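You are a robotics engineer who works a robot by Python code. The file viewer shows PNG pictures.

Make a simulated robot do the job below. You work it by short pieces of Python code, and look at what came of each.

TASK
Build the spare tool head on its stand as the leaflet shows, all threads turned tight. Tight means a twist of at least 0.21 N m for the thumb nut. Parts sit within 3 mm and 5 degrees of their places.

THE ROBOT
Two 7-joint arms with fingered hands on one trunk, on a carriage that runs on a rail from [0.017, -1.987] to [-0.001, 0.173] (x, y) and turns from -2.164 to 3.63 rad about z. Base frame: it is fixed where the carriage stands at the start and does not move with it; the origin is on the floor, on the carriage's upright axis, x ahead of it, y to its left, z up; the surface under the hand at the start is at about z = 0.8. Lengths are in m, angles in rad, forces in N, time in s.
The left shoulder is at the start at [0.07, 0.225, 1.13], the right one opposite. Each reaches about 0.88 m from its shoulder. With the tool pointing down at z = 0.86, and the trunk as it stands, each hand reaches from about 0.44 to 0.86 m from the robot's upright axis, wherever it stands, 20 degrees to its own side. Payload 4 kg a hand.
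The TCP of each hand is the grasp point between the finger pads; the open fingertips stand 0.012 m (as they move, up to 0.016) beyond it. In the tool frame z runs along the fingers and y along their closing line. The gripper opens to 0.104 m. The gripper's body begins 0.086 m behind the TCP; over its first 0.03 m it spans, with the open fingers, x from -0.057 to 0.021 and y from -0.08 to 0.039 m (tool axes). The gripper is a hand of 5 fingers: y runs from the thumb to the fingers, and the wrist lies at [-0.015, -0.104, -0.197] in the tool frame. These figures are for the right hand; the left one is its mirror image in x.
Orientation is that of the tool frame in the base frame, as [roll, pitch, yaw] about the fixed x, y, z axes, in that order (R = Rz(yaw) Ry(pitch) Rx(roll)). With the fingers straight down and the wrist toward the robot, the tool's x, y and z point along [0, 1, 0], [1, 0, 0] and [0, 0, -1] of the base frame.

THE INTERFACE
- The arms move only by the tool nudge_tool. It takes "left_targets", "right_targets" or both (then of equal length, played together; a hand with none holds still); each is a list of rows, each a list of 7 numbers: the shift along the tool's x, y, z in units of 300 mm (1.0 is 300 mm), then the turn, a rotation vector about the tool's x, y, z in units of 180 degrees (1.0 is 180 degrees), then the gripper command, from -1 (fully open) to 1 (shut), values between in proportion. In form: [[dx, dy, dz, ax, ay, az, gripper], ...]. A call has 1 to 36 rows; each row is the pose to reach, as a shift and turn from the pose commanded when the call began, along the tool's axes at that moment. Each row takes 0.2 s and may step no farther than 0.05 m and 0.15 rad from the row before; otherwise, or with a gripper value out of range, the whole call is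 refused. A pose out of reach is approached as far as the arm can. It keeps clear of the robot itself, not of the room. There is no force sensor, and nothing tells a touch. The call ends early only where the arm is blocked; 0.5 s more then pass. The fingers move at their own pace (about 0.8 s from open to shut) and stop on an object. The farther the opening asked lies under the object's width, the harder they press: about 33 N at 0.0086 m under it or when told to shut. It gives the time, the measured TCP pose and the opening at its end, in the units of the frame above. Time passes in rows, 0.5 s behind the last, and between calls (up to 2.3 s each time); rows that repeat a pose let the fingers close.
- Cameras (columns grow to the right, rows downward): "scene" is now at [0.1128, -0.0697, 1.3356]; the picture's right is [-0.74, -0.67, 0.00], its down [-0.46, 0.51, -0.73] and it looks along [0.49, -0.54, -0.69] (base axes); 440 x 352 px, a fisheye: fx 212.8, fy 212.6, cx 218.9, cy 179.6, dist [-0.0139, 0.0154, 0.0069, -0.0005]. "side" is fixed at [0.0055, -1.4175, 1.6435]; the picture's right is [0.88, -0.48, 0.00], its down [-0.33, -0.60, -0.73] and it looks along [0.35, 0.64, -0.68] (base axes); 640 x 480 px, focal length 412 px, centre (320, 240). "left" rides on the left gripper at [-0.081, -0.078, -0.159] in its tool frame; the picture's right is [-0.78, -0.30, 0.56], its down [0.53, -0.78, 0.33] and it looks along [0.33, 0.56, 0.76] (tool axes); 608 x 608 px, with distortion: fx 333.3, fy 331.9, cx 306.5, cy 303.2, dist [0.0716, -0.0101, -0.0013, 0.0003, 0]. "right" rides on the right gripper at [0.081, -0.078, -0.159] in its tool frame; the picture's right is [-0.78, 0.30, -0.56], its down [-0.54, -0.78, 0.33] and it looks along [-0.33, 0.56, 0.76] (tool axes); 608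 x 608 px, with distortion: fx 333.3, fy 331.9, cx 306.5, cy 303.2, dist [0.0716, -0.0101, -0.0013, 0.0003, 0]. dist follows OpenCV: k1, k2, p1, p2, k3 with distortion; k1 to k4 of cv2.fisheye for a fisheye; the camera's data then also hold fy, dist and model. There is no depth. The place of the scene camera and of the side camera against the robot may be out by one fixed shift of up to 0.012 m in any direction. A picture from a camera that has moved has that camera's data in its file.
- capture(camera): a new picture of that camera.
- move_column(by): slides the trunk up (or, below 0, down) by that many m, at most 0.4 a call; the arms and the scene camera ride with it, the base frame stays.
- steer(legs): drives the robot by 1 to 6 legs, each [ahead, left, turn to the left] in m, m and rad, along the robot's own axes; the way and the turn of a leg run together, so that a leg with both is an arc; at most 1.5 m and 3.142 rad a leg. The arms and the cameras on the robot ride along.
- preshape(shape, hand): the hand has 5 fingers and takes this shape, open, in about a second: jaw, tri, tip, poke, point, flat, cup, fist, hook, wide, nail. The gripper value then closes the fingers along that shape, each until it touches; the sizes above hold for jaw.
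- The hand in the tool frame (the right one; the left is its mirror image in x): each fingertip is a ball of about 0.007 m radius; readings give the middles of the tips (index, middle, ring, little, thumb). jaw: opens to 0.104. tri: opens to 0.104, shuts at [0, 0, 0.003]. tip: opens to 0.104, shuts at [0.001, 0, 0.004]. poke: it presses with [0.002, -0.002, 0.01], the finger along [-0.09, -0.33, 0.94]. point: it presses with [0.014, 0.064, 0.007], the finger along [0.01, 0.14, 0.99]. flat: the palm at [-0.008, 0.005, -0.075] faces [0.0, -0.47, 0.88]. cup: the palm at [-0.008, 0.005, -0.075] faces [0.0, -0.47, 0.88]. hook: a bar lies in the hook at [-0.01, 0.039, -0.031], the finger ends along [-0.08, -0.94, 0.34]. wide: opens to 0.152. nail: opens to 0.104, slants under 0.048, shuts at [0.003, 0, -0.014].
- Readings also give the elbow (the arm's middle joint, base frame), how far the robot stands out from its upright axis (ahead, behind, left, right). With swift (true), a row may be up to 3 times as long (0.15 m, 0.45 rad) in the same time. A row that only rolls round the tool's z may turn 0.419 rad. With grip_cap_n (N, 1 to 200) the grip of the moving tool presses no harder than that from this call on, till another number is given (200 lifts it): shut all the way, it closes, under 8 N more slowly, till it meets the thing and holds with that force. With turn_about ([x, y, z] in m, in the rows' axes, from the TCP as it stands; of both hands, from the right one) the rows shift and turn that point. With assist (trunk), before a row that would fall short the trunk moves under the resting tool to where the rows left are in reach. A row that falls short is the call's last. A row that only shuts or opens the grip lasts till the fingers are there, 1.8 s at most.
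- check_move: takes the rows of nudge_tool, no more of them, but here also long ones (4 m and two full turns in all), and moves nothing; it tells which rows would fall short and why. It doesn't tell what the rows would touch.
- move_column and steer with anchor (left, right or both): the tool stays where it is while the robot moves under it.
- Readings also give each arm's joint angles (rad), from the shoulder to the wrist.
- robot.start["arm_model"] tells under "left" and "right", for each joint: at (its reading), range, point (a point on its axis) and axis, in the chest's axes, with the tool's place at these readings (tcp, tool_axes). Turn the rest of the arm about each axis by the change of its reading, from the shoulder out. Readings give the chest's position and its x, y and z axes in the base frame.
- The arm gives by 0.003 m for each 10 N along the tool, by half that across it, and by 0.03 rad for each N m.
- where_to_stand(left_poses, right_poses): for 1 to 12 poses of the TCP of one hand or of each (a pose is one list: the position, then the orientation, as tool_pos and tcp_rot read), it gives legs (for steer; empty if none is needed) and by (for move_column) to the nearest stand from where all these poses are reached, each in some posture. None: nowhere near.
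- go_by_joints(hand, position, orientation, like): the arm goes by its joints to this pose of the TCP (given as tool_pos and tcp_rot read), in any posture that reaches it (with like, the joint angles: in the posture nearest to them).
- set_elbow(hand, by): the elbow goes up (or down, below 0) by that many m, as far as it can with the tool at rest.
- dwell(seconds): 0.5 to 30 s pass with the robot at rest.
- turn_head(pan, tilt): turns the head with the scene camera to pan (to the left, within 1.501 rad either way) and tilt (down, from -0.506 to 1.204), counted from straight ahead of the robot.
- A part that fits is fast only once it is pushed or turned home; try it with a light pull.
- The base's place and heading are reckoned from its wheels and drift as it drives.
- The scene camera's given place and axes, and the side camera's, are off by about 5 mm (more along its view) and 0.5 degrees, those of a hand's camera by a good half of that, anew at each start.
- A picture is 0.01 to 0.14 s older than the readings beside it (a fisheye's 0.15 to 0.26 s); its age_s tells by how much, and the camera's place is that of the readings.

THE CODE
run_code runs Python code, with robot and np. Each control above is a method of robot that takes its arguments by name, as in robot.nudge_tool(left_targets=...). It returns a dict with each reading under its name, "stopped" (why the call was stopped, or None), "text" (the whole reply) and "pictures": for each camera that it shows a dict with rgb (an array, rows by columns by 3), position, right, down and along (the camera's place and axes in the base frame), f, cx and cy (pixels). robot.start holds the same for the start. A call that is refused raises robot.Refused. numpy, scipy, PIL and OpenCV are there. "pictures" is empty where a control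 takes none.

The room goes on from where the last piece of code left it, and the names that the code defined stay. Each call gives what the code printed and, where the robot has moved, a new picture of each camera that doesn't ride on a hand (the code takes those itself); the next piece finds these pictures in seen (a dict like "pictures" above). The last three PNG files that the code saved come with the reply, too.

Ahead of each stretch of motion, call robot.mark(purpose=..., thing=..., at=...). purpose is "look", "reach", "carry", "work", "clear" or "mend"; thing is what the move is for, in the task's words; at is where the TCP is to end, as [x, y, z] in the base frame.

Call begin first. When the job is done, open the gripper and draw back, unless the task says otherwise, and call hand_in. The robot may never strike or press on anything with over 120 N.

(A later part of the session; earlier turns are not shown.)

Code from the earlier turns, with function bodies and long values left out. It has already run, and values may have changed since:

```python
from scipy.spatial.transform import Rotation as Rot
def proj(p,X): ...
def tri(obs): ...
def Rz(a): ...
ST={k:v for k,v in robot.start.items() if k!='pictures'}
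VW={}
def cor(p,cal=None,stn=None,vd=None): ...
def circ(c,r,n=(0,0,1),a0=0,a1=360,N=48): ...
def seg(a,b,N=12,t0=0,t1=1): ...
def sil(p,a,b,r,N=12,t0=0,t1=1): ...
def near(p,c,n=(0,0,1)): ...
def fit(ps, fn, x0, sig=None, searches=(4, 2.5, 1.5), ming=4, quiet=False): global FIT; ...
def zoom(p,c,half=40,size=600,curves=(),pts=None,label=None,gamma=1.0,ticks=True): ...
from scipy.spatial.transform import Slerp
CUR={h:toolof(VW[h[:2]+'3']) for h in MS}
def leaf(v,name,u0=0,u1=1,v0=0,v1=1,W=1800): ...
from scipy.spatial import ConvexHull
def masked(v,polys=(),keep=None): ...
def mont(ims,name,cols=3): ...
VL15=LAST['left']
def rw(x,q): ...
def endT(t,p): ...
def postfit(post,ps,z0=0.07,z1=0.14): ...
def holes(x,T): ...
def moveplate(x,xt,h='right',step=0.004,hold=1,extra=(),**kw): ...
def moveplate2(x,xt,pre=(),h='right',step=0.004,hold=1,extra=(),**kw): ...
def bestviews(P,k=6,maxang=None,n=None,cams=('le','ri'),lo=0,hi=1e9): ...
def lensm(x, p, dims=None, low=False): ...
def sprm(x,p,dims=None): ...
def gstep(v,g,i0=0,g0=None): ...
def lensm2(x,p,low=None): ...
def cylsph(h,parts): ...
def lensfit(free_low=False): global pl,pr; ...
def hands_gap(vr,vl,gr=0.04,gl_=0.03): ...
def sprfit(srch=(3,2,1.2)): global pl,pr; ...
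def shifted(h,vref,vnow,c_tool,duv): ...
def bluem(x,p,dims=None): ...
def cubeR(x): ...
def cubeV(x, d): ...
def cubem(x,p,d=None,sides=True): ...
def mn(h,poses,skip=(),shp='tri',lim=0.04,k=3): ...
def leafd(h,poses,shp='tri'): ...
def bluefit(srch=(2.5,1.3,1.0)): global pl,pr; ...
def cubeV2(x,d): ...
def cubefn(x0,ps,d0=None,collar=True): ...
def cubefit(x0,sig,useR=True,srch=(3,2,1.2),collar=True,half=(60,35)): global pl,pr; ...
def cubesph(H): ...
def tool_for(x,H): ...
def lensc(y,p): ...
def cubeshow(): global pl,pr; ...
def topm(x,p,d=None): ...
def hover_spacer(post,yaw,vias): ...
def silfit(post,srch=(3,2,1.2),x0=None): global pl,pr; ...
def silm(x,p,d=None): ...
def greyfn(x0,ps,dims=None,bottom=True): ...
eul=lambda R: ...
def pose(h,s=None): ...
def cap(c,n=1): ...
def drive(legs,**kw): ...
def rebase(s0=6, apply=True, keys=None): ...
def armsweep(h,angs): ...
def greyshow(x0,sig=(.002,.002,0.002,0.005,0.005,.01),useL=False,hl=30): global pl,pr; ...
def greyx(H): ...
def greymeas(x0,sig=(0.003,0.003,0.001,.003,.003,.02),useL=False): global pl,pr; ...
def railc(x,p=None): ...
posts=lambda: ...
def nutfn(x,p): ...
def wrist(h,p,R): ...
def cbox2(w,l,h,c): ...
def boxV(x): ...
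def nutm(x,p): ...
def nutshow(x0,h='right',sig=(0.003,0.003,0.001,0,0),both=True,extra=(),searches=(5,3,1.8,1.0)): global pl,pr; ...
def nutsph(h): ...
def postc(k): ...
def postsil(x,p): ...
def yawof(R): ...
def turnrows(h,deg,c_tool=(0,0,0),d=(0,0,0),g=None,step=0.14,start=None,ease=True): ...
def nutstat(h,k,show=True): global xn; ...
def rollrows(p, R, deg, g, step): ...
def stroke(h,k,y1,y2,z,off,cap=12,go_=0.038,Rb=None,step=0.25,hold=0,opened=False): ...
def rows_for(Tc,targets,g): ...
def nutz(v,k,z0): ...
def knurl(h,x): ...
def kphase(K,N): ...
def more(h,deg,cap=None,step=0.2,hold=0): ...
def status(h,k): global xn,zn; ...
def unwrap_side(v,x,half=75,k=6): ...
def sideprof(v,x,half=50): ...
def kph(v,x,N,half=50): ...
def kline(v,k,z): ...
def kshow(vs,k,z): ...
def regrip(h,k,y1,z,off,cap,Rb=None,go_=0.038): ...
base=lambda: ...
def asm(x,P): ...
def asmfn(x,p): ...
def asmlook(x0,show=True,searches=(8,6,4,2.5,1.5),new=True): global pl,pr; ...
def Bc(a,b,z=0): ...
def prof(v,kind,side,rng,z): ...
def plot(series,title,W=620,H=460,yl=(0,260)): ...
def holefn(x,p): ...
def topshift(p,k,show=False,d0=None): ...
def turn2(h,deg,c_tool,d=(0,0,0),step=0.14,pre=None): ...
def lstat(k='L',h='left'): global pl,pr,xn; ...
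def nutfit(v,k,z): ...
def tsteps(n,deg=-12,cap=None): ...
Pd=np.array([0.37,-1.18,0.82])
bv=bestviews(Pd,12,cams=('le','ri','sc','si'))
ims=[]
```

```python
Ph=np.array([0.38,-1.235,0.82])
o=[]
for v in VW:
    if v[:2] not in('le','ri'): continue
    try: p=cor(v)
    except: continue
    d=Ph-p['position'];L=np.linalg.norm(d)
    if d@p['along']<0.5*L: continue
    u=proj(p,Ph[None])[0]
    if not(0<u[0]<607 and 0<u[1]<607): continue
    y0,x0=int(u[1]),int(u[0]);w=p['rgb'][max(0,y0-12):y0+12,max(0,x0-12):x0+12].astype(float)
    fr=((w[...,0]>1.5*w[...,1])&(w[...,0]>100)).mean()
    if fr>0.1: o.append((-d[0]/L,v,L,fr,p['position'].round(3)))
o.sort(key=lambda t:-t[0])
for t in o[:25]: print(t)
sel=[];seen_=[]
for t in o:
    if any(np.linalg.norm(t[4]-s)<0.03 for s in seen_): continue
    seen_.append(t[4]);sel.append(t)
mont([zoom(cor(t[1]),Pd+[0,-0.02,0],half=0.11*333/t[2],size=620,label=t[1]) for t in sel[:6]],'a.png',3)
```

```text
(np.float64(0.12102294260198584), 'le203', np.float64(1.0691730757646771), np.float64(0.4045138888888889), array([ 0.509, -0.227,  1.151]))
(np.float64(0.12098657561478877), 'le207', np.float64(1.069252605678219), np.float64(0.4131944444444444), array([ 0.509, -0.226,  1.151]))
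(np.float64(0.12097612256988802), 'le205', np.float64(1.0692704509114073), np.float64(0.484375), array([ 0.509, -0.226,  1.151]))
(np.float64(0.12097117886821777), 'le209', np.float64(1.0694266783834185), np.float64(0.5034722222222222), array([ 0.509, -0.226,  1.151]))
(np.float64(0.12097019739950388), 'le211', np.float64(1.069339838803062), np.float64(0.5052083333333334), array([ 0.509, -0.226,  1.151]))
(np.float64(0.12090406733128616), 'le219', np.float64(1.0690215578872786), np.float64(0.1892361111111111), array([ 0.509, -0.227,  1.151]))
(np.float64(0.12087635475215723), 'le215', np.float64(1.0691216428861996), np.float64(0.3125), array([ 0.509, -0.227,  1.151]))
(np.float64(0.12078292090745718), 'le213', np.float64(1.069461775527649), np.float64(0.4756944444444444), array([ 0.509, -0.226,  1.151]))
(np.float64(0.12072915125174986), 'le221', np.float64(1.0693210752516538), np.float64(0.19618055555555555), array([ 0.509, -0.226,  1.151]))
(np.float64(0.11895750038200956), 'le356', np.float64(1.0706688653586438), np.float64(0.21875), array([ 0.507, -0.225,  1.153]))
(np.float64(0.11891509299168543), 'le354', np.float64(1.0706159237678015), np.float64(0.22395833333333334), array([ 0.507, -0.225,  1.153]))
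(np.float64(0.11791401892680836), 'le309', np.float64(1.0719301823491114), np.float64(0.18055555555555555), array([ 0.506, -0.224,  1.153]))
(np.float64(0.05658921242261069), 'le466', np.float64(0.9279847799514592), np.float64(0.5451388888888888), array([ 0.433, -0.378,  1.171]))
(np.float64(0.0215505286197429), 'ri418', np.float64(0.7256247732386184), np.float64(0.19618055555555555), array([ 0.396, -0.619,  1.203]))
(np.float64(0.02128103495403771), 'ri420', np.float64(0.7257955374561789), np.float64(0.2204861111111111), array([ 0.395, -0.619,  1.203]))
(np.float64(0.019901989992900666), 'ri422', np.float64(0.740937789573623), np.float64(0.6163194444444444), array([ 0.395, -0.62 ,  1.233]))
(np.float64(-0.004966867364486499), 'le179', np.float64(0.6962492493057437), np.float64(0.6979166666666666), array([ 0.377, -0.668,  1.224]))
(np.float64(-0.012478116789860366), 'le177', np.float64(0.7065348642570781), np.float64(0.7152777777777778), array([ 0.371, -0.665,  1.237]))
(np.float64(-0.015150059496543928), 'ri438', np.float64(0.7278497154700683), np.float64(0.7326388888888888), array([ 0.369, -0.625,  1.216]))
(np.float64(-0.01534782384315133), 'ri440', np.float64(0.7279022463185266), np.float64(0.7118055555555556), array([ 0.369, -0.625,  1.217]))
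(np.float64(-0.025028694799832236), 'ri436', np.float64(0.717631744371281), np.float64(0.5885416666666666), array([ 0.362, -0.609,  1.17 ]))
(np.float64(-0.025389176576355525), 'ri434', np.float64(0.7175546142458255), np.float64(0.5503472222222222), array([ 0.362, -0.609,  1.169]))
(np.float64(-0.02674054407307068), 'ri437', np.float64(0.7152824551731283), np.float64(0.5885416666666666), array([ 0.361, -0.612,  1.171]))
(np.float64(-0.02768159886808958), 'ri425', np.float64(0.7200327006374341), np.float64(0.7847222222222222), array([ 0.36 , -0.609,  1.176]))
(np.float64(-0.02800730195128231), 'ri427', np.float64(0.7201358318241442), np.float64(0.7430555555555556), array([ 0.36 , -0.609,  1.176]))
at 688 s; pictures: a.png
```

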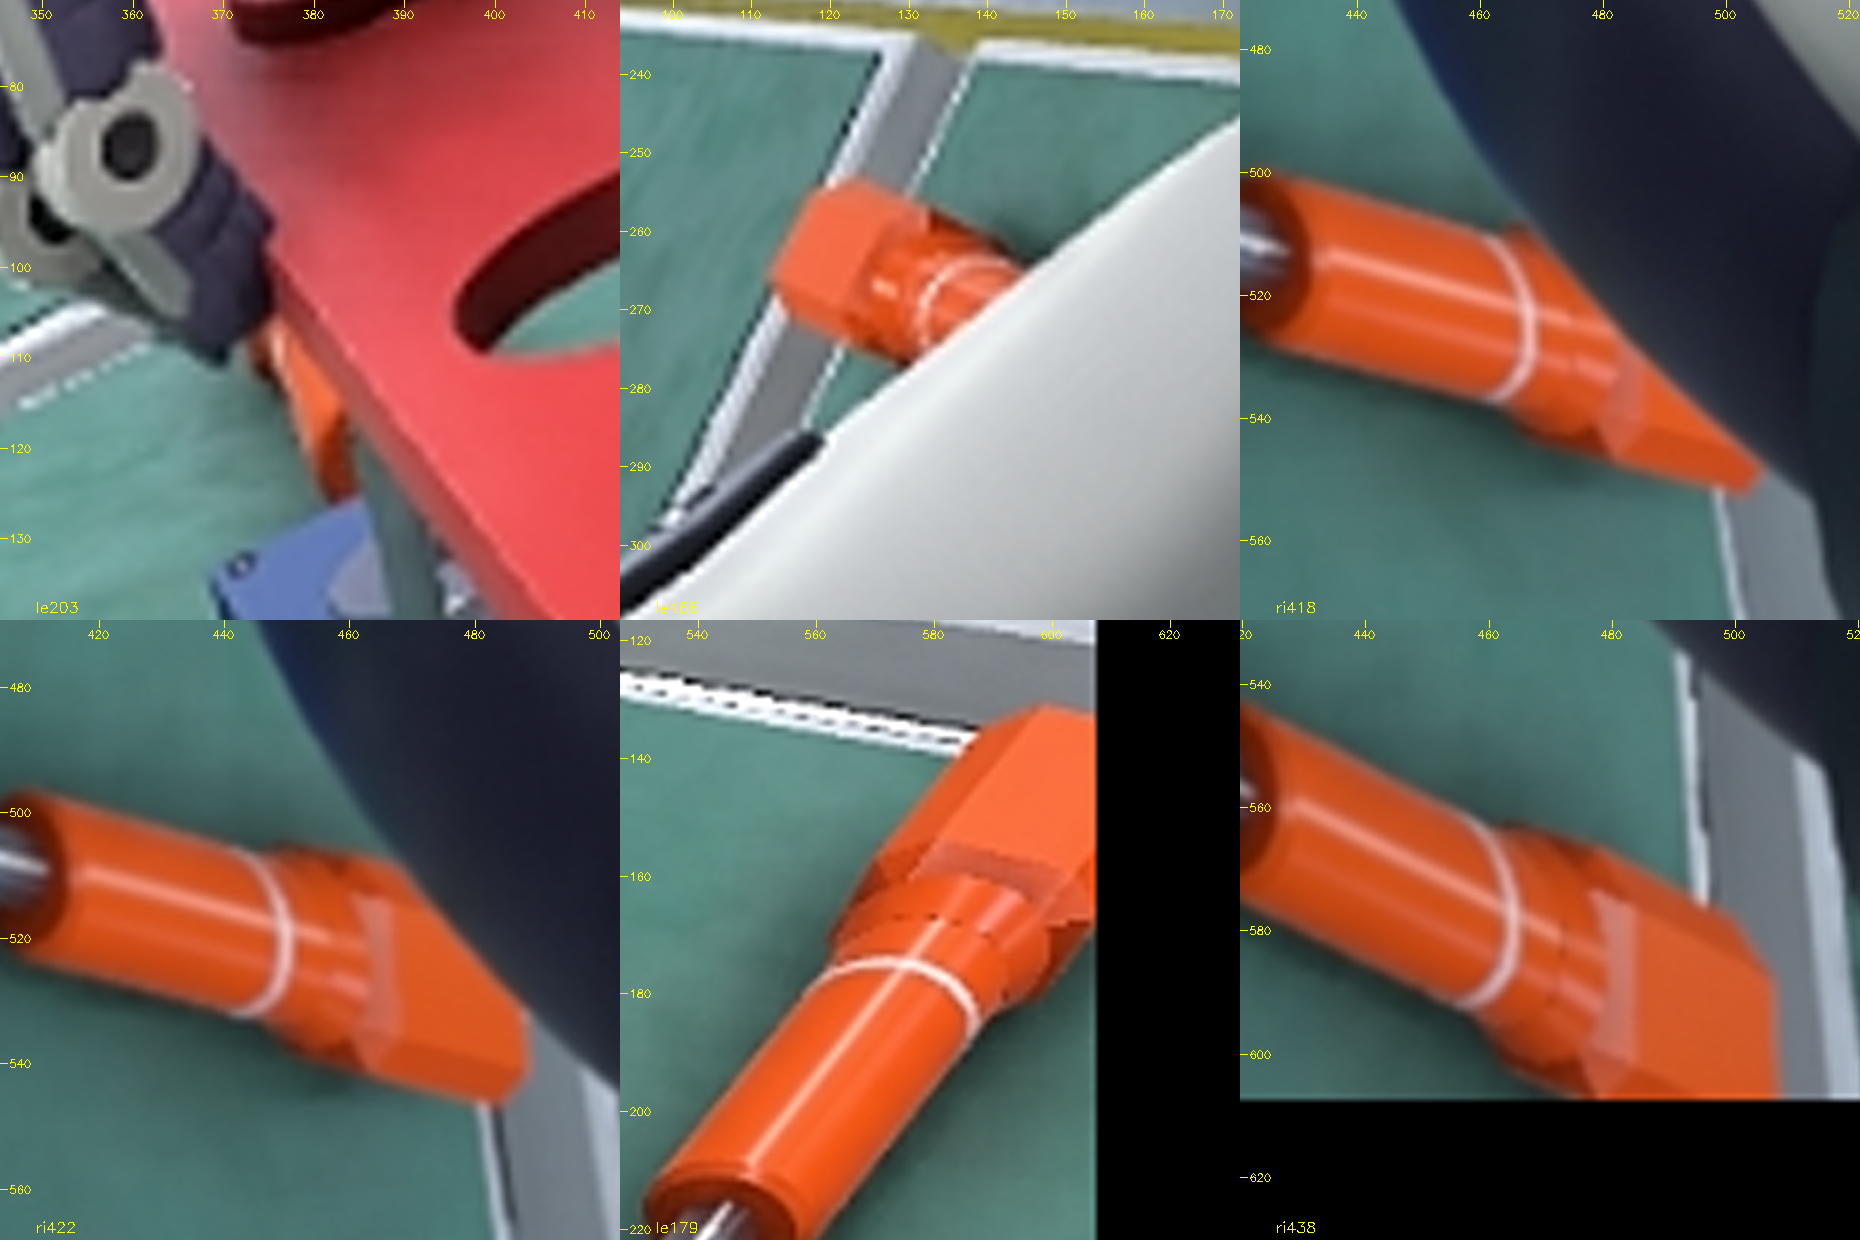

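```python
T=tri([(cor('le179'),(529,236.5)),(cor('ri1'),(401,533)),(cor('ri3'),(161,434)),(cor('ri25'),(148.5,438)),(cor('si0'),(388,354.5))]);print(T)
```

```text
(array([ 0.3787, -1.0589,  0.8164]), [[0.5, 0.2], [0.3, -0.4], [-0.1, 1.1], [-0.7, -0.7], [0.5, 0.1]])
at 688 s; pictures: none, as the robot has not moved
```

```python
print(tri([(cor('si0'),(444.5,441.5)),(cor('ri3'),(279,501)),(cor('ri25'),(252,497.5))]))
DD=dict(r1=8,l1=34,r2=17,lr=106,lc0=115,lc1=128,r3=20.5,h0=132,h1=139,h2=187,h3=197,W=47,H=43,ch=9,rc=7,l=207,t0=4,t1=8)
DK=list(DD)
# driver frame: z from tip to head, x width, y thickness ; pose x=(pos, rotvec change), base rotation Rb
RD0=np.array([[1,0,0],[0,0,-1],[0,1,0.]])   # cols: x->+x, y->+z, z->-y
def dpose(x,Rb): return np.array(x[:3]),Rot.from_rotvec(x[3:6]).as_matrix()@Rb
def octa(W,H,c,z): 
    a,b=W/2,H/2;return np.array([[a,b-c,z],[a-c,b,z],[-a+c,b,z],[-a,b-c,z],[-a,-b+c,z],[-a+c,-b,z],[a-c,-b,z],[a,-b+c,z]])/1000
def dims(x): 
    d=dict(DD)
    if len(x)>6: d.update({k:v*1000 for k,v in zip(DK,x[6:])})
    return d
def headV(x,Rb):
    o,R=dpose(x,Rb);d=dims(x);W,H,c=d['W'],d['H'],d['ch'];t0,t1=d['t0'],d['t1']
    V=np.concatenate([octa(W-2*t0,H-2*t0,c-0.586*t0,d['h0']),octa(W,H,c,d['h1']),octa(W,H,c,d['h2']),octa(W-2*t1,H-2*t1,max(c-0.586*t1,0.3),d['h3'])])
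    return o+V@R.T
def dwire(x,p,Rb):
    o,R=dpose(x,Rb);d=dims(x);a=R[:,2];A=lambda l:o+a*l/1000;V=headV(x,Rb).reshape(4,8,3)
    c=sil(p,A(0),A(d['l1']),d['r1']/1000)+sil(p,A(d['l1']),A(d['lc0']),d['r2']/1000)+[circ(A(l),r/1000,a) for l,r in[(0,d['r1']),(d['l1'],d['r2']),(d['lr'],d['r2']),(d['lc1'],d['r3']),(d['l'],d['rc'])]]
    c+=[(np.r_[v,v[:1]],1) for v in V]+[(V[:,i],1) for i in range(8)]
    return c
XD=np.r_[0.3787,-1.0589,0.8164,-0.025,0,0.0]
def dshow(x,vs,Rb=RD0,name='a.png',half=0.12,size=640,l=0.105,cols=3):
    o,R=dpose(x,Rb);c=o+R[:,2]*l;ims=[]
    for v in vs:
        p=cor(v) if isinstance(v,str) else v;L=np.linalg.norm(p['position']-c);ims.append(zoom(p,c,half=half*p.get('f',333)/L,size=size,curves=dwire(x,p,Rb)))
    mont(ims,name,cols)
dshow(XD,['si0','ri25','ri3','le179','ri1','ri422'])
```

```text
(array([ 0.3579, -1.2635,  0.8234]), [[-1.0, 0.0], [-0.8, 0.7], [1.6, -1.3]])
at 688 s; pictures: a.png
```

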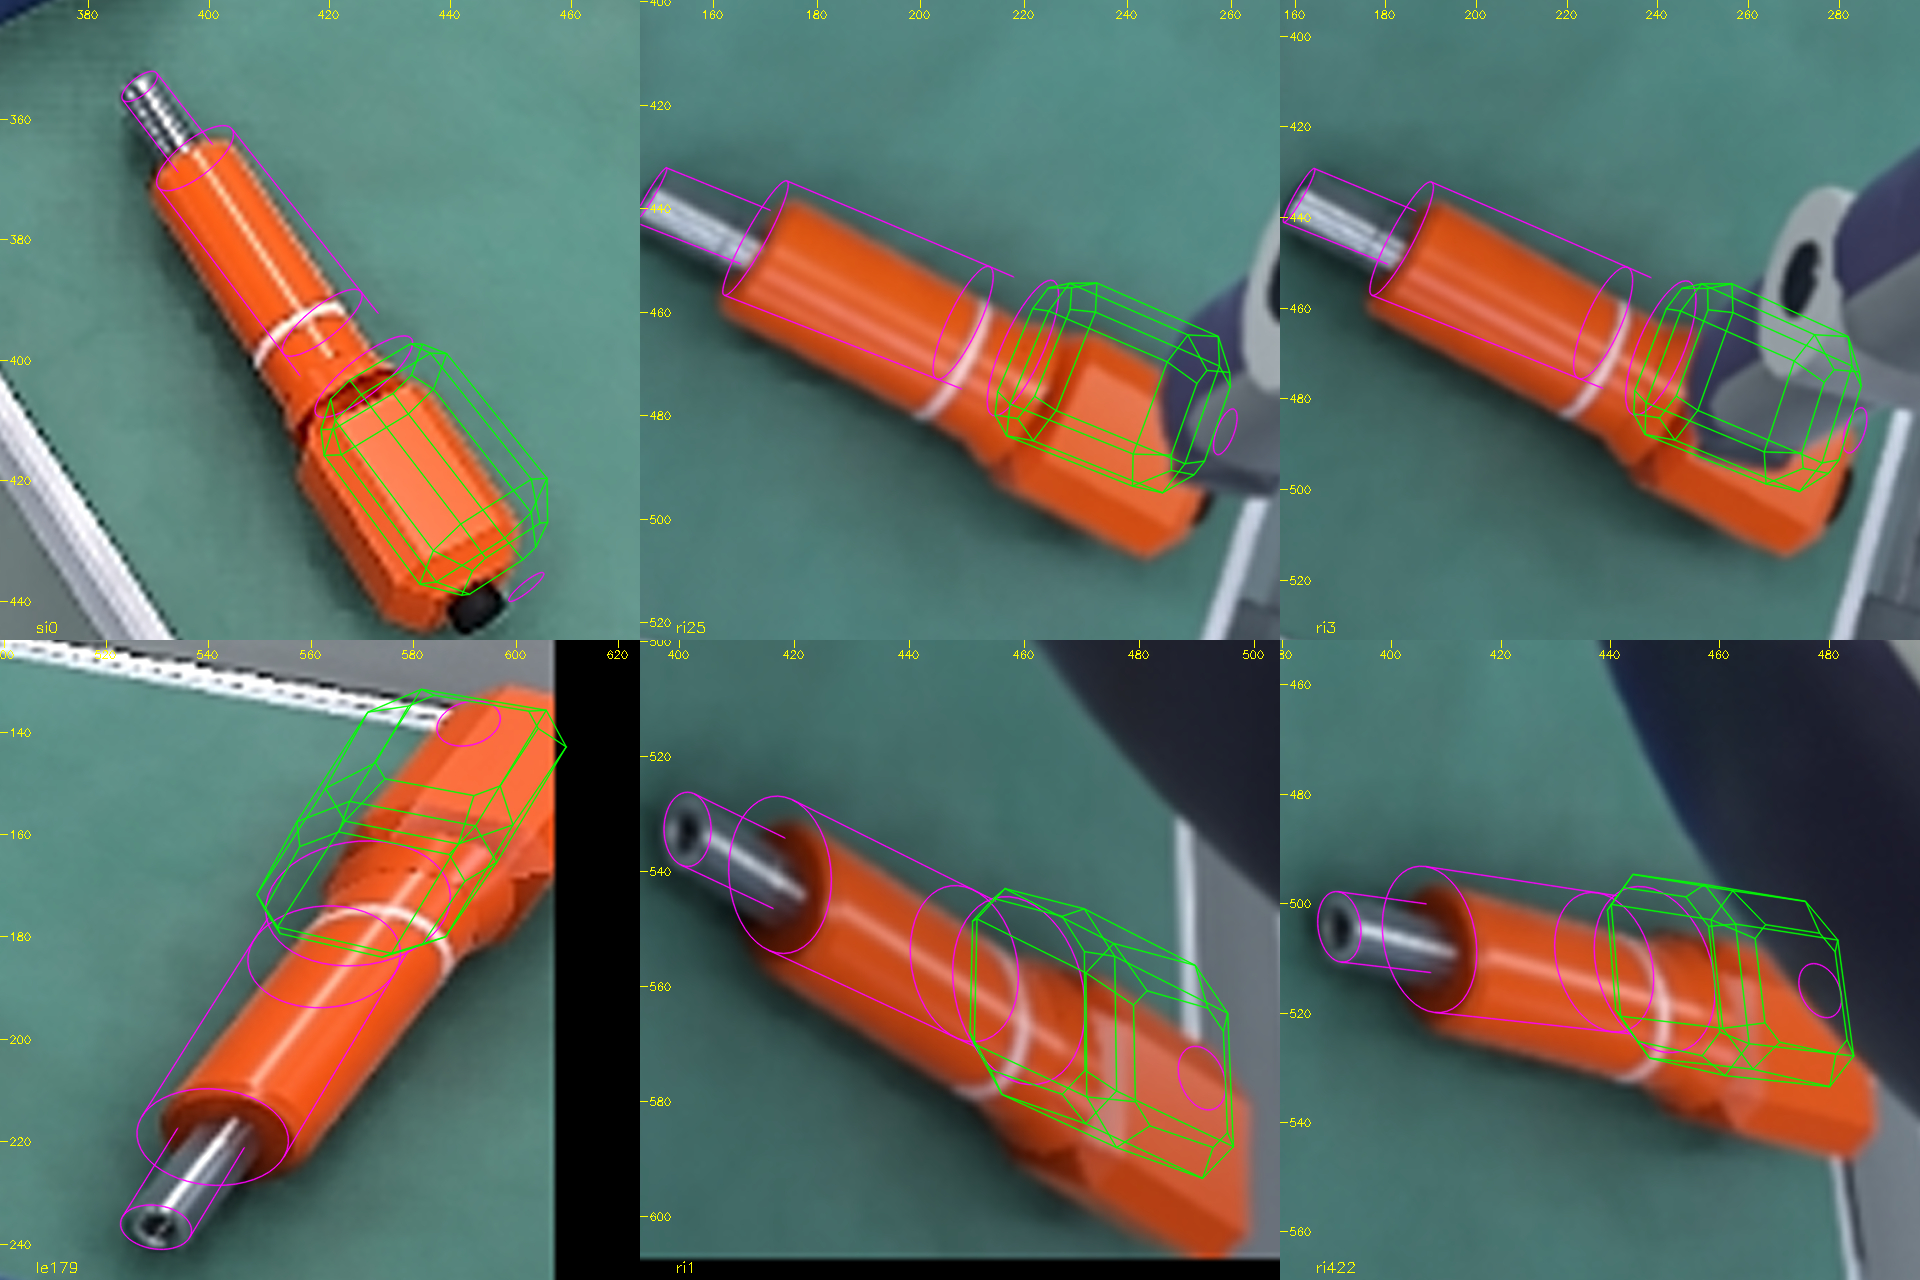

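```python
XD=np.r_[0.3787,-1.0589,0.8164,-0.035,0,-0.102]
DD.update(r1=7.5,l1=35,r2=16.5,lr=108,lc0=116,lc1=129,h0=133,h1=139,h2=188,h3=197,l=208)
def dfn_make(x0,ps,Rb,head=True,tube_=True,ring=True):
    HF={}
    if head:
        for p in ps:
            V=headV(x0,Rb);u=proj(p,V);hv=ConvexHull(u).vertices;E=[]
            for a,b in zip(hv,np.roll(hv,-1)):
                if a<8 and b<8: continue
                L=np.linalg.norm(u[a]-u[b])
                if L>5: E.append((a,b,int(min(14,max(4,L/2)))))
            HF[p['name']]=E
    o0,R0_=dpose(x0,Rb);NA={p['name']:near(p,o0+R0_[:,2]*0.1,R0_[:,2]) for p in ps}
    def fn(x,p):
        o,R=dpose(x,Rb);d=dims(x);a=R[:,2];A=lambda l:o+a*l/1000;c=[]
        if tube_: c+=sil(p,A(2),A(d['l1']-8),d['r1']/1000,8)
        c+=sil(p,A(d['l1']+2),A(d['lr']-4),d['r2']/1000,16)
        n_=NA[p['name']];fr=(p['position']-A(d['l1']))@a<0
        if fr: c+=[circ(A(d['l1']),d['r2']/1000,a,n_-80,n_+80,14)]+([circ(A(0),d['r1']/1000,a,0,340,14)] if tube_ else [])
        else: c+=[circ(A(d['l1']),d['r2']/1000,a,n_-75,n_+75,14)]
        if head: V=headV(x,Rb);c+=[seg(V[i],V[j],n,0.1,0.9) for i,j,n in HF[p['name']]]
        return c
    return fn
ps=[cor('si0'),masked('ri25',[[(243,400),(320,400),(320,503),(243,503)]]),masked('ri3',[[(245,400),(330,400),(330,470),(285,470),(272,498),(245,495)]]),cor('le179'),cor('ri1'),masked('ri422',[[(440,460),(520,460),(520,540),(486,536),(462,506)]]),cor('ri438'),cor('le177')]
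x=np.r_[XD,[DD[k]/1000 for k in DK]]
sg=dict(r1=1,l1=2,r2=1,h1=2,h2=3,h3=3,W=3,H=3,ch=3,t1=2)
for it in range(2):
    x=fit(ps,dfn_make(x,ps,RD0),x,np.r_[0.003,0.003,0.002,0.03,0.03,0.03,[sg.get(k,0)/1000 for k in DK]],searches=(3,2,1.5))
print({k:round(v*1000,1) for k,v in zip(DK,x[6:])});dshow(x,['si0','ri25','ri3','le179','ri1','ri422'])
```

```text
fit [ 0.3782 -1.0605  0.8138 -0.0454  0.0061 -0.0904  0.0081  0.0329  0.0176  0.108   0.116   0.129   0.0205  0.133   0.1423  0.1908  0.1983  0.0462  0.0434
  0.0092  0.007   0.208   0.004   0.0064] sd [ 0.08  0.3   0.36  3.69 12.59  0.91  0.09  0.3   0.07  0.    0.    0.    0.    0.    0.81  0.8   0.91  0.26  1.04  0.46  0.    0.    0.    1.03] inl 761/1070 med 0.16
fit [ 0.3782 -1.0606  0.8137 -0.0459  0.0081 -0.0903  0.0081  0.0328  0.0176  0.108   0.116   0.129   0.0205  0.133   0.1431  0.1911  0.1979  0.0463  0.0429
  0.0094  0.007   0.208   0.004   0.0059] sd [ 0.08  0.29  0.36  3.68 12.82  0.89  0.09  0.3   0.07  0.    0.    0.    0.    0.    0.97  0.74  0.9   0.28  1.04  0.46  0.    0.    0.    1.13] inl 762/1072 med 0.16
{'r1': np.float64(8.1), 'l1': np.float64(32.8), 'r2': np.float64(17.6), 'lr': np.float64(108.0), 'lc0': np.float64(116.0), 'lc1': np.float64(129.0), 'r3': np.float64(20.5), 'h0': np.float64(133.0), 'h1': np.float64(143.1), 'h2': np.float64(191.1), 'h3': np.float64(197.9), 'W': np.float64(46.3), 'H': np.float64(42.9), 'ch': np.float64(9.4), 'rc': np.float64(7.0), 'l': np.float64(208.0), 't0': np.float64(4.0), 't1': np.float64(5.9)}
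at 688 s; pictures: a.png
```

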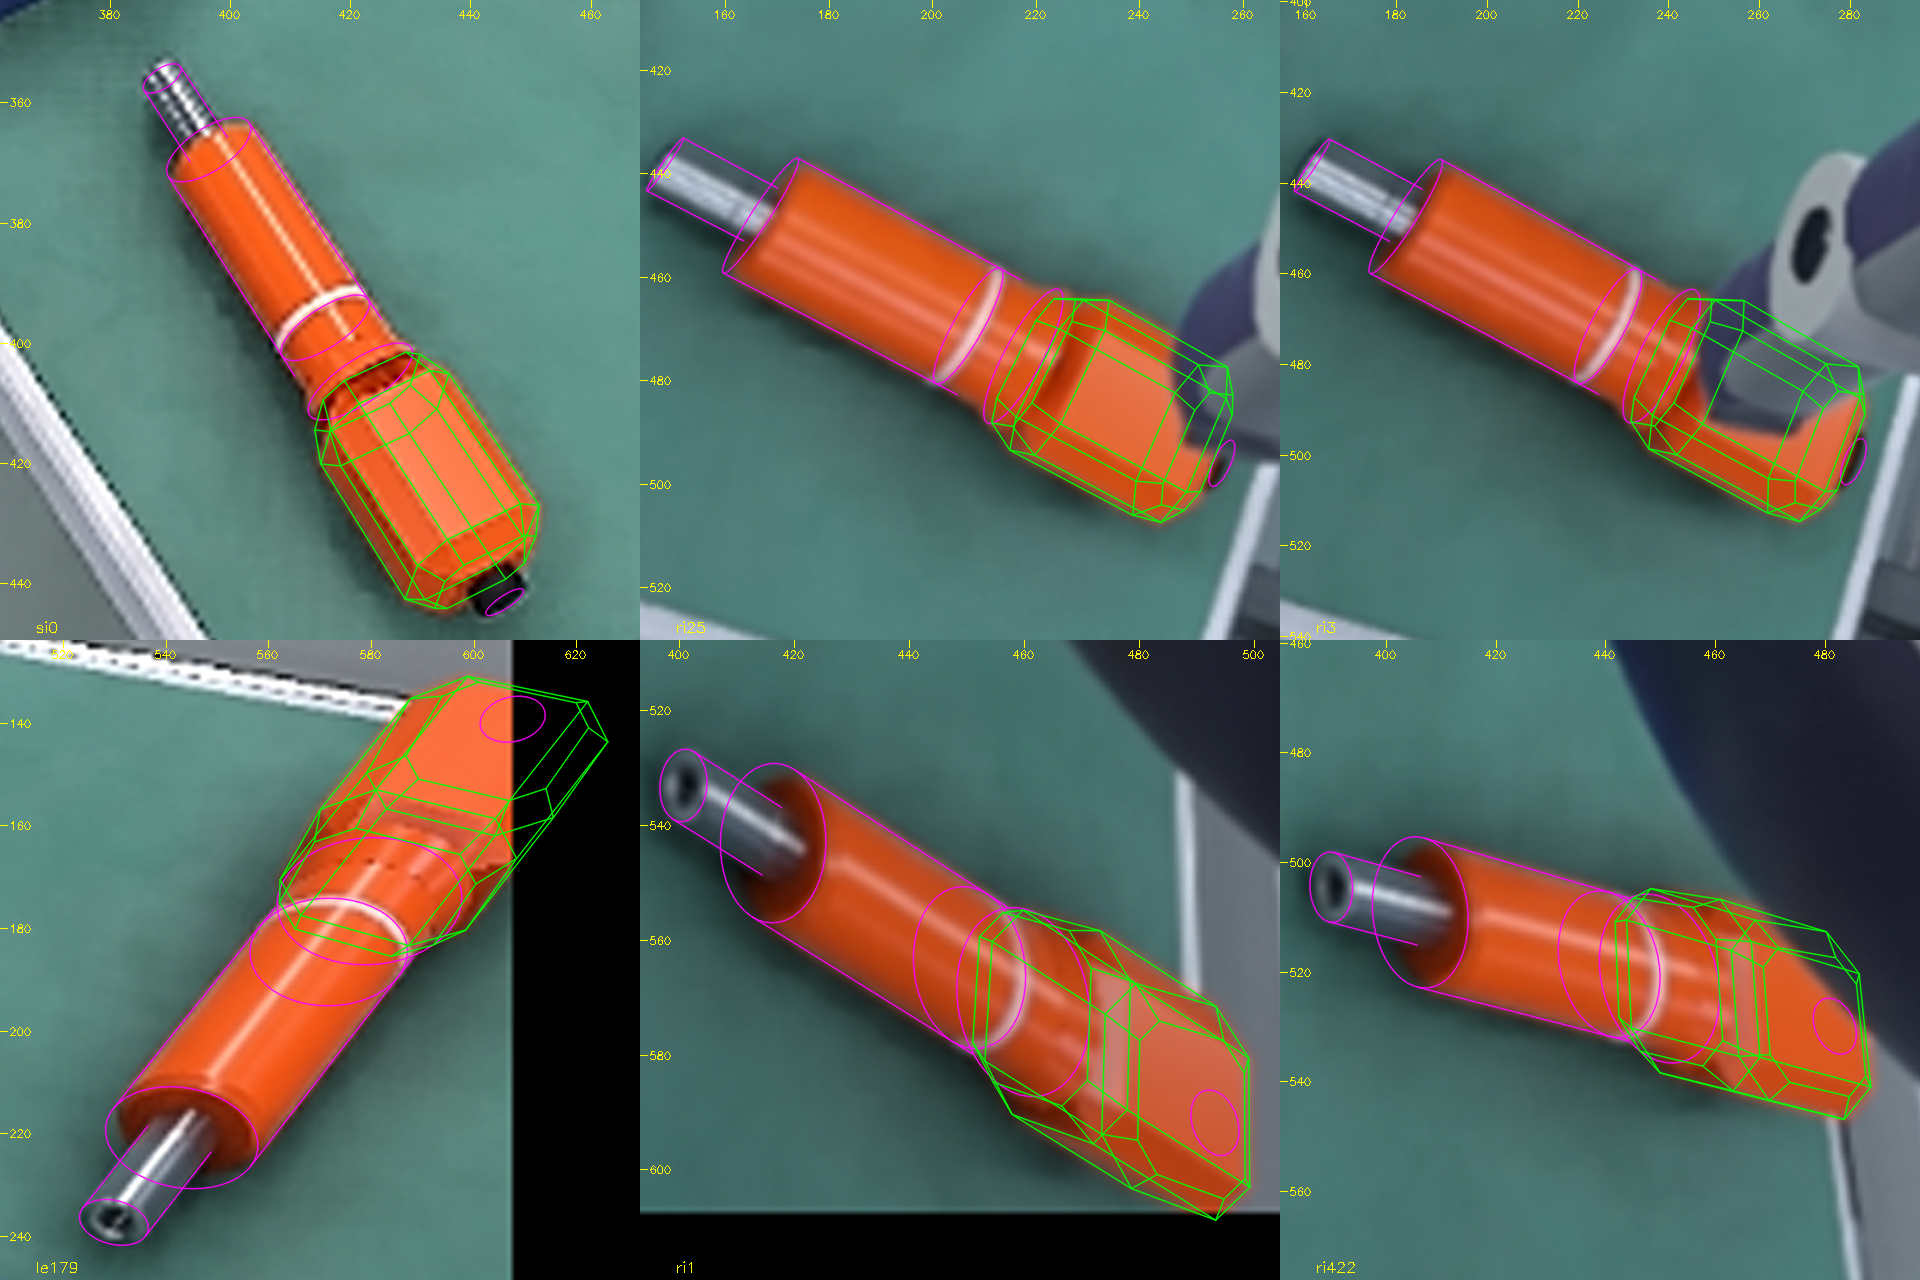

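```python
XD=x[:6].copy();DD.update({k:float(v*1000) for k,v in zip(DK,x[6:])})
oD,RDl=dpose(XD,RD0);print(oD,RDl.round(3))
# driver frame: display is on -y_d (down when lying). Final: z_d=+z, -y_d=-x  -> y_d=+x, x_d=y_d x z_d=-y
RDF=Rz(0.46)@np.array([[0,1,0],[-1,0,0],[0,0,1.]]);print(RDF.round(2),np.linalg.det(RDF))
AX=np.array([0.4354,-0.6513])
def gripD(th,s,l=0.160):
    t=np.radians(th);z=np.array([0,-np.cos(t),-np.sin(t)]);y=np.array([s,0,0.]);R=np.stack([np.cross(y,z),y,z],1);return np.array([0,0,l])-z*0.003,R
def toolD(o,R,G): return o+R@G[0],R@G[1]
def pl(p,R): return [float(v) for v in np.r_[p,Rot.from_matrix(R).as_euler('xyz')]]
for h,s in [('right',-1),('right',1),('left',1)]:
  for th in (35,50):
    G=gripD(th,s);pk=toolD(oD,RDl,G);f0=toolD(np.r_[AX,0.906],RDF,G);f1=toolD(np.r_[AX,1.02],RDF,G)
    for nm,P in [('pick',[pk,(pk[0]+[0,0,0.1],pk[1])]),('put',[f0,f1]),('both',[pk,f0,f1])]:
        r=robot.where_to_stand(**{h+'_poses':[pl(*q) for q in P]});print(h,s,th,nm,r['text'].split('\n')[0][:200])
am=robot.start['arm_model'];print(am['right'])
```

```text
[ 0.3782 -1.0606  0.8137] [[ 0.996  0.01  -0.09 ]
 [-0.09   0.045 -0.995]
 [-0.006  0.999  0.046]]
[[ 0.01  1.    0.  ]
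 [-1.    0.01  0.  ]
 [ 0.    0.    1.  ]] 1.0000000000000002
right -1 35 pick legs: [[0.0033, -0.2119, 0.0]]
right -1 35 put legs: [[0.0, 0.0, 0.262]]
right -1 35 both legs: [[0.0023, -0.1369, 0.0], [0.0, 0.0, 0.262]]
right -1 50 pick legs: [[0.0033, -0.2119, 0.0]]
right -1 50 put legs: []
right -1 50 both legs: [[0.0025, -0.155, 0.0], [0.0, 0.0, 0.262]]
right 1 35 pick legs: [[0.0014, -0.071, 0.0]]
right 1 35 put legs: [[0.0, 0.0, 0.524]]
right 1 35 both legs: [[0.0023, -0.1369, 0.0], [0.0, 0.0, 0.524]]
right 1 50 pick legs: [[0.0023, -0.1369, 0.0]]
right 1 50 put legs: [[-0.0005, 0.07, 0.0]]
right 1 50 both legs: [[0.0025, -0.155, 0.0], [0.0, 0.0, 0.524]]
left 1 35 pick legs: [[0.0083, -0.5868, 0.0]]
left 1 35 put legs: [[0.0, 0.0, -0.262]]
left 1 35 both legs: [[0.0057, -0.39, 0.0], [0.0, 0.0, -0.524]]
left 1 50 pick legs: [[0.0093, -0.6618, 0.0]]
left 1 50 put legs: [[0.0012, -0.0619, 0.0]]
left 1 50 both legs: [[0.0065, -0.4549, 0.0], [0.0, 0.0, -0.524]]
{'at': [0.07837, 1.28421, 0.7004, 2.10975, 1.41983, -1.78984, 0.35168], 'range': [[-1.15192, 2.96706], [-0.40143, 2.56563], [-2.56563, 2.56563], [0.03491, 2.51327], [-2.86234, 2.86234], [-2.00713, 2.00713], [-3.00197, 3.00197]], 'point': [[0.07, -0.155, 0.0], [0.07, -0.225, 0.0], [0.0722, -0.3228, -0.0288], [0.0918, -0.5548, -0.0823], [0.1611, -0.5387, -0.006], [0.2919, -0.4656, 0.1518], [0.325, -0.4656, 0.1079]], 'axis': [[0.0, -1.0, 0.0], [-0.9969, 0.0, -0.0784], [0.0222, -0.9592, -0.2819], [-0.7, -0.2162, 0.6806], [0.6012, 0.3359, 0.725], [0.2757, -0.9388, 0.2063], [0.6014, 0.001, -0.7989]], 'slides': [False, False, False, False, False, False, False], 'tcp': [0.3962, -0.4504, -0.0455], 'tool_axes': [[-0.0005, 1.0, 0.0009], [1.0, 0.0005, -0.0005], [-0.0005, 0.0009, -1.0]]}
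at 688 s; pictures: scene, side
```

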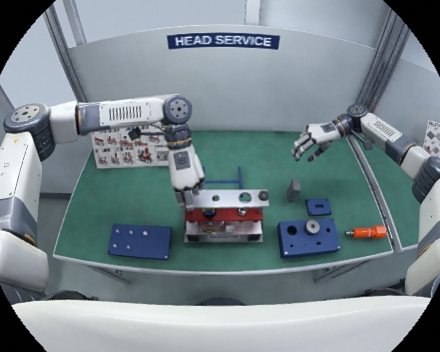

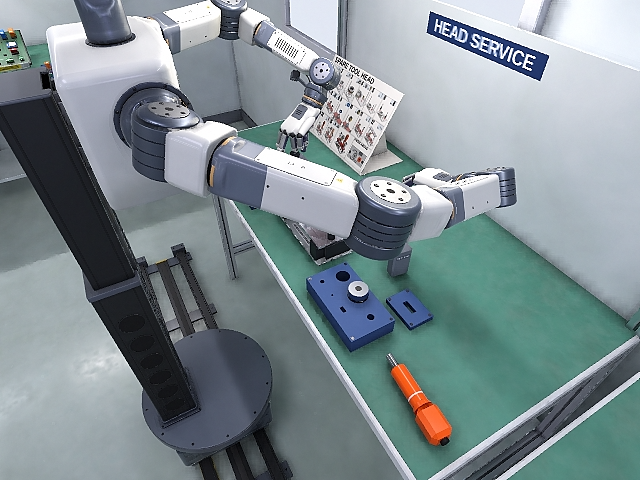

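```python
AM={h:{k:np.array(v) for k,v in robot.start['arm_model'][h].items()} for h in('left','right')}
def FK(h,q,full=False):
    m=AM[h];R=np.eye(3);t=np.zeros(3);P=[];A=[]
    for i in range(7):
        P.append(R@m['point'][i]+t);A.append(R@m['axis'][i])
        Q=Rot.from_rotvec(m['axis'][i]/np.linalg.norm(m['axis'][i])*(q[i]-m['at'][i])).as_matrix()
        t=t+R@(m['point'][i]-Q@m['point'][i]);R=R@Q
    p=R@m['tcp']+t;Rt=R@m['tool_axes'].T
    return (p,Rt,np.array(P),np.array(A)) if full else (p,Rt)
def chest(): return np.array(ST['chest position']),np.array(ST['chest axes']).T
c,Rc=chest()
for h in AM:
    p,R=FK(h,ST[h+'_joint angles']);print(h,(c+Rc@p).round(4),ST[h+'_tool_pos'],Rot.from_matrix(Rc@R).as_euler('xyz').round(3),ST[h+'_tcp_rot'])
def IK(h,p,R,q0,ch,iters=60,cen=0.3):
    c,Rc=ch;p=Rc.T@(p-c);R=Rc.T@R;q=np.array(q0,float);lo,hi=AM[h]['range'].T;mid=(lo+hi)/2;hw=(hi-lo)/2
    for it in range(iters):
        pp,RR,P,A=FK(h,q,True);e=np.r_[p-pp,0.3*Rot.from_matrix(R@RR.T).as_rotvec()]
        J=np.r_[np.cross(A,pp-P).T,0.3*A.T];Ji=J.T@np.linalg.inv(J@J.T+1e-4*np.eye(6))
        u=(q-mid)/hw;g=-cen*u**7/hw
        dq=Ji@e+(np.eye(7)-Ji@J)@g*(it<iters-6);dq*=min(1,0.3/max(np.abs(dq).max(),1e-9));q=np.clip(q+dq,lo+0.01,hi-0.01)
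        if np.linalg.norm(e)<1e-4 and np.abs(dq).max()<2e-3: break
    pp,RR,P,A=FK(h,q,True);e=np.r_[p-pp,0.3*Rot.from_matrix(R@RR.T).as_rotvec()]
    return q,float(np.linalg.norm(e)),float(np.minimum(q-lo,hi-q).min()),c+P@Rc.T
def CH(y,hd=0,z=1.311): return np.array([0.003+(-0.59-y)*0.0083,y,z]),Rz(hd)
def follow(h,poses,chs,q0=None,N=6):
    q=np.array(ST[h+'_joint angles']) if q0 is None else q0;o=[]
    for i in range(1,len(poses)):
        sl=Slerp([0,1],Rot.from_matrix([poses[i-1][1],poses[i][1]]));mm=9;ee=0
        for t in np.linspace(0,1,N+1)[1:]:
            ch=(chs[i-1][0]*(1-t)+chs[i][0]*t,Slerp([0,1],Rot.from_matrix([chs[i-1][1],chs[i][1]]))(t).as_matrix())
            q,e,m,P=IK(h,poses[i-1][0]*(1-t)+poses[i][0]*t,sl(t).as_matrix(),q,ch,iters=25);mm=min(mm,m);ee=max(ee,e)
        o.append((q.round(2),round(ee,4),round(mm,2),P[3].round(2)))
    return o
for th in (35,45,55):
  G=gripD(th,-1);pk=toolD(oD,RDl,G);f0=toolD(np.r_[AX,0.906],RDF,G);f1=toolD(np.r_[AX,1.02],RDF,G)
  for y,hd in [(-0.59,0),(-0.75,0),(-0.75,15),(-0.85,0),(-0.95,0)]:
    ch=CH(y,hd);print(th,y,hd)
    for nm,T in [('pick',pk),('f1',f1),('f0',f0)]:
        o=follow('right',[CUR['right'],T],[chest(),ch]);print('   ',nm,o[0])
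```

```text
left [ 0.434  -0.4897  1.0125] [0.4333, -0.4906, 1.0131] [ 3.14  -0.002 -1.312] [3.141, -0.002, -1.315]
right [ 0.5676 -0.851   1.0194] [0.5673, -0.851, 1.0217] [ 2.762 -0.002 -2.966] [2.76, -0.001, -2.965]
35 -0.59 0
    pick (array([ 0.84,  0.97, -1.2 ,  0.36,  1.67, -1.92, -2.99]), 0.2944, 0.01, array([ 0.23, -1.08,  1.18]))
    f1 (array([ 1.32,  0.51, -1.24,  1.35,  2.41, -1.68, -0.29]), 0.0, 0.32, array([ 0.37, -0.96,  1.24]))
    f0 (array([ 1.17,  0.48, -1.33,  1.26,  2.31, -1.62, -0.5 ]), 0.0, 0.38, array([ 0.36, -0.96,  1.2 ]))
35 -0.75 0
    pick (array([ 0.53,  1.02, -0.88,  0.97,  1.71, -1.83, -2.99]), 0.1403, 0.01, array([ 0.18, -1.26,  1.15]))
    f1 (array([ 1.31,  0.12, -1.19,  1.13,  2.27, -1.58, -0.19]), 0.0, 0.43, array([ 0.4 , -1.  ,  1.23]))
    f0 (array([ 1.16,  0.09, -1.28,  1.02,  2.19, -1.53, -0.39]), 0.0, 0.47, array([ 0.39, -0.99,  1.18]))
35 -0.75 15
    pick (array([-0.27,  1.13, -0.1 ,  1.1 ,  1.72, -1.8 , -2.99]), 0.1514, 0.01, array([ 0.19, -1.25,  1.17]))
    f1 (array([ 1.21,  0.52, -1.1 ,  1.47,  2.27, -1.46, -0.07]), 0.0, 0.47, array([ 0.45, -1.02,  1.21]))
    f0 (array([ 1.05,  0.5 , -1.17,  1.37,  2.18, -1.41, -0.27]), 0.0, 0.48, array([ 0.43, -1.02,  1.17]))
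35 -0.85 0
    pick (array([ 0.5 ,  1.02, -0.94,  1.28,  1.79, -1.7 , -2.99]), 0.0552, 0.01, array([ 0.18, -1.36,  1.15]))
    f1 (array([ 1.37, -0.18, -1.23,  0.8 ,  2.25, -1.55, -0.25]), 0.0, 0.22, array([ 0.4 , -1.  ,  1.25]))
    f0 (array([ 1.21, -0.23, -1.29,  0.65,  2.18, -1.53, -0.46]), 0.0001, 0.18, array([ 0.38, -0.98,  1.2 ]))
35 -0.95 0
    pick (array([ 0.61,  0.97, -1.16,  1.47,  1.85, -1.52, -2.95]), 0.0, 0.06, array([ 0.2 , -1.44,  1.14]))
    f1 (array([ 1.51, -0.39, -1.18,  0.04,  2.22, -1.69, -0.5 ]), 0.1739, 0.01, array([ 0.38, -1.03,  1.3 ]))
    f0 (array([ 1.25, -0.39, -1.27,  0.34,  2.16, -1.51, -0.51]), 0.0746, 0.01, array([ 0.37, -1.03,  1.22]))
45 -0.59 0
    pick (array([ 0.89,  0.86, -1.13,  0.07,  1.6 , -2.  , -2.99]), 0.3714, 0.01, array([ 0.26, -1.06,  1.17]))
    f1 (array([ 1.37,  0.56, -1.26,  1.46,  2.34, -1.6 , -0.34]), 0.0, 0.41, array([ 0.37, -0.98,  1.26]))
    f0 (array([ 1.21,  0.55, -1.34,  1.4 ,  2.23, -1.51, -0.52]), 0.0, 0.49, array([ 0.36, -0.97,  1.21]))
45 -0.75 0
    pick (array([ 0.52,  0.95, -0.76,  0.79,  1.69, -1.95, -2.99]), 0.1983, 0.01, array([ 0.19, -1.24,  1.14]))
    f1 (array([ 1.37,  0.16, -1.23,  1.25,  2.21, -1.49, -0.22]), 0.0, 0.49, array([ 0.41, -1.01,  1.25]))
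    f0 (array([ 1.2 ,  0.16, -1.32,  1.18,  2.12, -1.42, -0.39]), 0.0, 0.5, array([ 0.39, -1.01,  1.19]))
45 -0.75 15
    pick (array([-0.18,  1.05, -0.04,  0.93,  1.68, -1.94, -2.99]), 0.207, 0.01, array([ 0.2 , -1.24,  1.14]))
    f1 (array([ 1.29,  0.56, -1.15,  1.56,  2.2 , -1.39, -0.09]), 0.0, 0.48, array([ 0.45, -1.03,  1.24]))
    f0 (array([ 1.11,  0.55, -1.22,  1.5 ,  2.1 , -1.31, -0.28]), 0.0, 0.48, array([ 0.43, -1.04,  1.18]))
45 -0.85 0
    pick (array([ 0.35,  0.92, -0.63,  1.15,  1.72, -1.86, -2.99]), 0.1048, 0.01, array([ 0.16, -1.34,  1.11]))
    f1 (array([ 1.41, -0.12, -1.26,  0.95,  2.18, -1.45, -0.26]), 0.0, 0.28, array([ 0.41, -1.01,  1.26]))
    f0 (array([ 1.24, -0.14, -1.33,  0.87,  2.1 , -1.4 , -0.43]), 0.0, 0.26, array([ 0.39, -1.01,  1.21]))
45 -0.95 0
    pick (array([ 0.38,  0.88, -0.79,  1.37,  1.8 , -1.68, -2.99]), 0.0354, 0.01, array([ 0.17, -1.43,  1.11]))
    f1 (array([ 1.51, -0.39, -1.3 ,  0.35,  2.24, -1.52, -0.44]), 0.0932, 0.01, array([ 0.38, -1.03,  1.3 ]))
    f0 (array([ 1.31, -0.39, -1.31,  0.25,  2.12, -1.47, -0.62]), 0.1182, 0.01, array([ 0.37, -1.03,  1.24]))
55 -0.59 0
    pick (array([ 0.85,  0.9 , -0.93,  0.07,  1.58, -2.  , -2.99]), 0.394, 0.01, array([ 0.25, -1.07,  1.17]))
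    f1 (array([ 1.43,  0.61, -1.29,  1.57,  2.27, -1.5 , -0.38]), 0.0, 0.48, array([ 0.36, -0.99,  1.27]))
    f0 (array([ 1.24,  0.61, -1.35,  1.54,  2.14, -1.4 , -0.54]), 0.0, 0.49, array([ 0.35, -0.99,  1.22]))
55 -0.75 0
    pick (array([ 0.59,  0.87, -0.79,  0.53,  1.73, -2.  , -2.99]), 0.2686, 0.01, array([ 0.21, -1.23,  1.13]))
    f1 (array([ 1.43,  0.21, -1.28,  1.37,  2.14, -1.39, -0.24]), 0.0, 0.5, array([ 0.41, -1.03,  1.27]))
    f0 (array([ 1.25,  0.21, -1.36,  1.33,  2.04, -1.3 , -0.38]), 0.0, 0.5, array([ 0.4 , -1.03,  1.21]))
55 -0.75 15
    pick (array([-0.04,  1.02, -0.14,  0.7 ,  1.72, -2.  , -2.99]), 0.2707, 0.01, array([ 0.22, -1.22,  1.13]))
    f1 (array([ 1.37,  0.6 , -1.22,  1.66,  2.12, -1.31, -0.1 ]), 0.0, 0.48, array([ 0.45, -1.05,  1.26]))
    f0 (array([ 1.19,  0.6 , -1.3 ,  1.62,  2.01, -1.2 , -0.26]), 0.0, 0.49, array([ 0.44, -1.05,  1.21]))
55 -0.85 0
    pick (array([ 0.32,  0.84, -0.5 ,  1.01,  1.71, -1.98, -2.99]), 0.1565, 0.01, array([ 0.17, -1.32,  1.09]))
    f1 (array([ 1.46, -0.07, -1.3 ,  1.1 ,  2.11, -1.36, -0.25]), 0.0, 0.33, array([ 0.41, -1.03,  1.28]))
    f0 (array([ 1.28, -0.07, -1.38,  1.05,  2.01, -1.27, -0.39]), 0.0, 0.33, array([ 0.4 , -1.03,  1.22]))
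55 -0.95 0
    pick (array([ 0.25,  0.76, -0.5 ,  1.26,  1.72, -1.85, -2.99]), 0.0826, 0.01, array([ 0.15, -1.4 ,  1.07]))
    f1 (array([ 1.54, -0.39, -1.35,  0.59,  2.17, -1.38, -0.4 ]), 0.0303, 0.01, array([ 0.38, -1.03,  1.31]))
    f0 (array([ 1.33, -0.39, -1.4 ,  0.52,  2.07, -1.31, -0.55]), 0.0472, 0.01, array([ 0.37, -1.03,  1.24]))
at 688 s; pictures: none, as the robot has not moved
```

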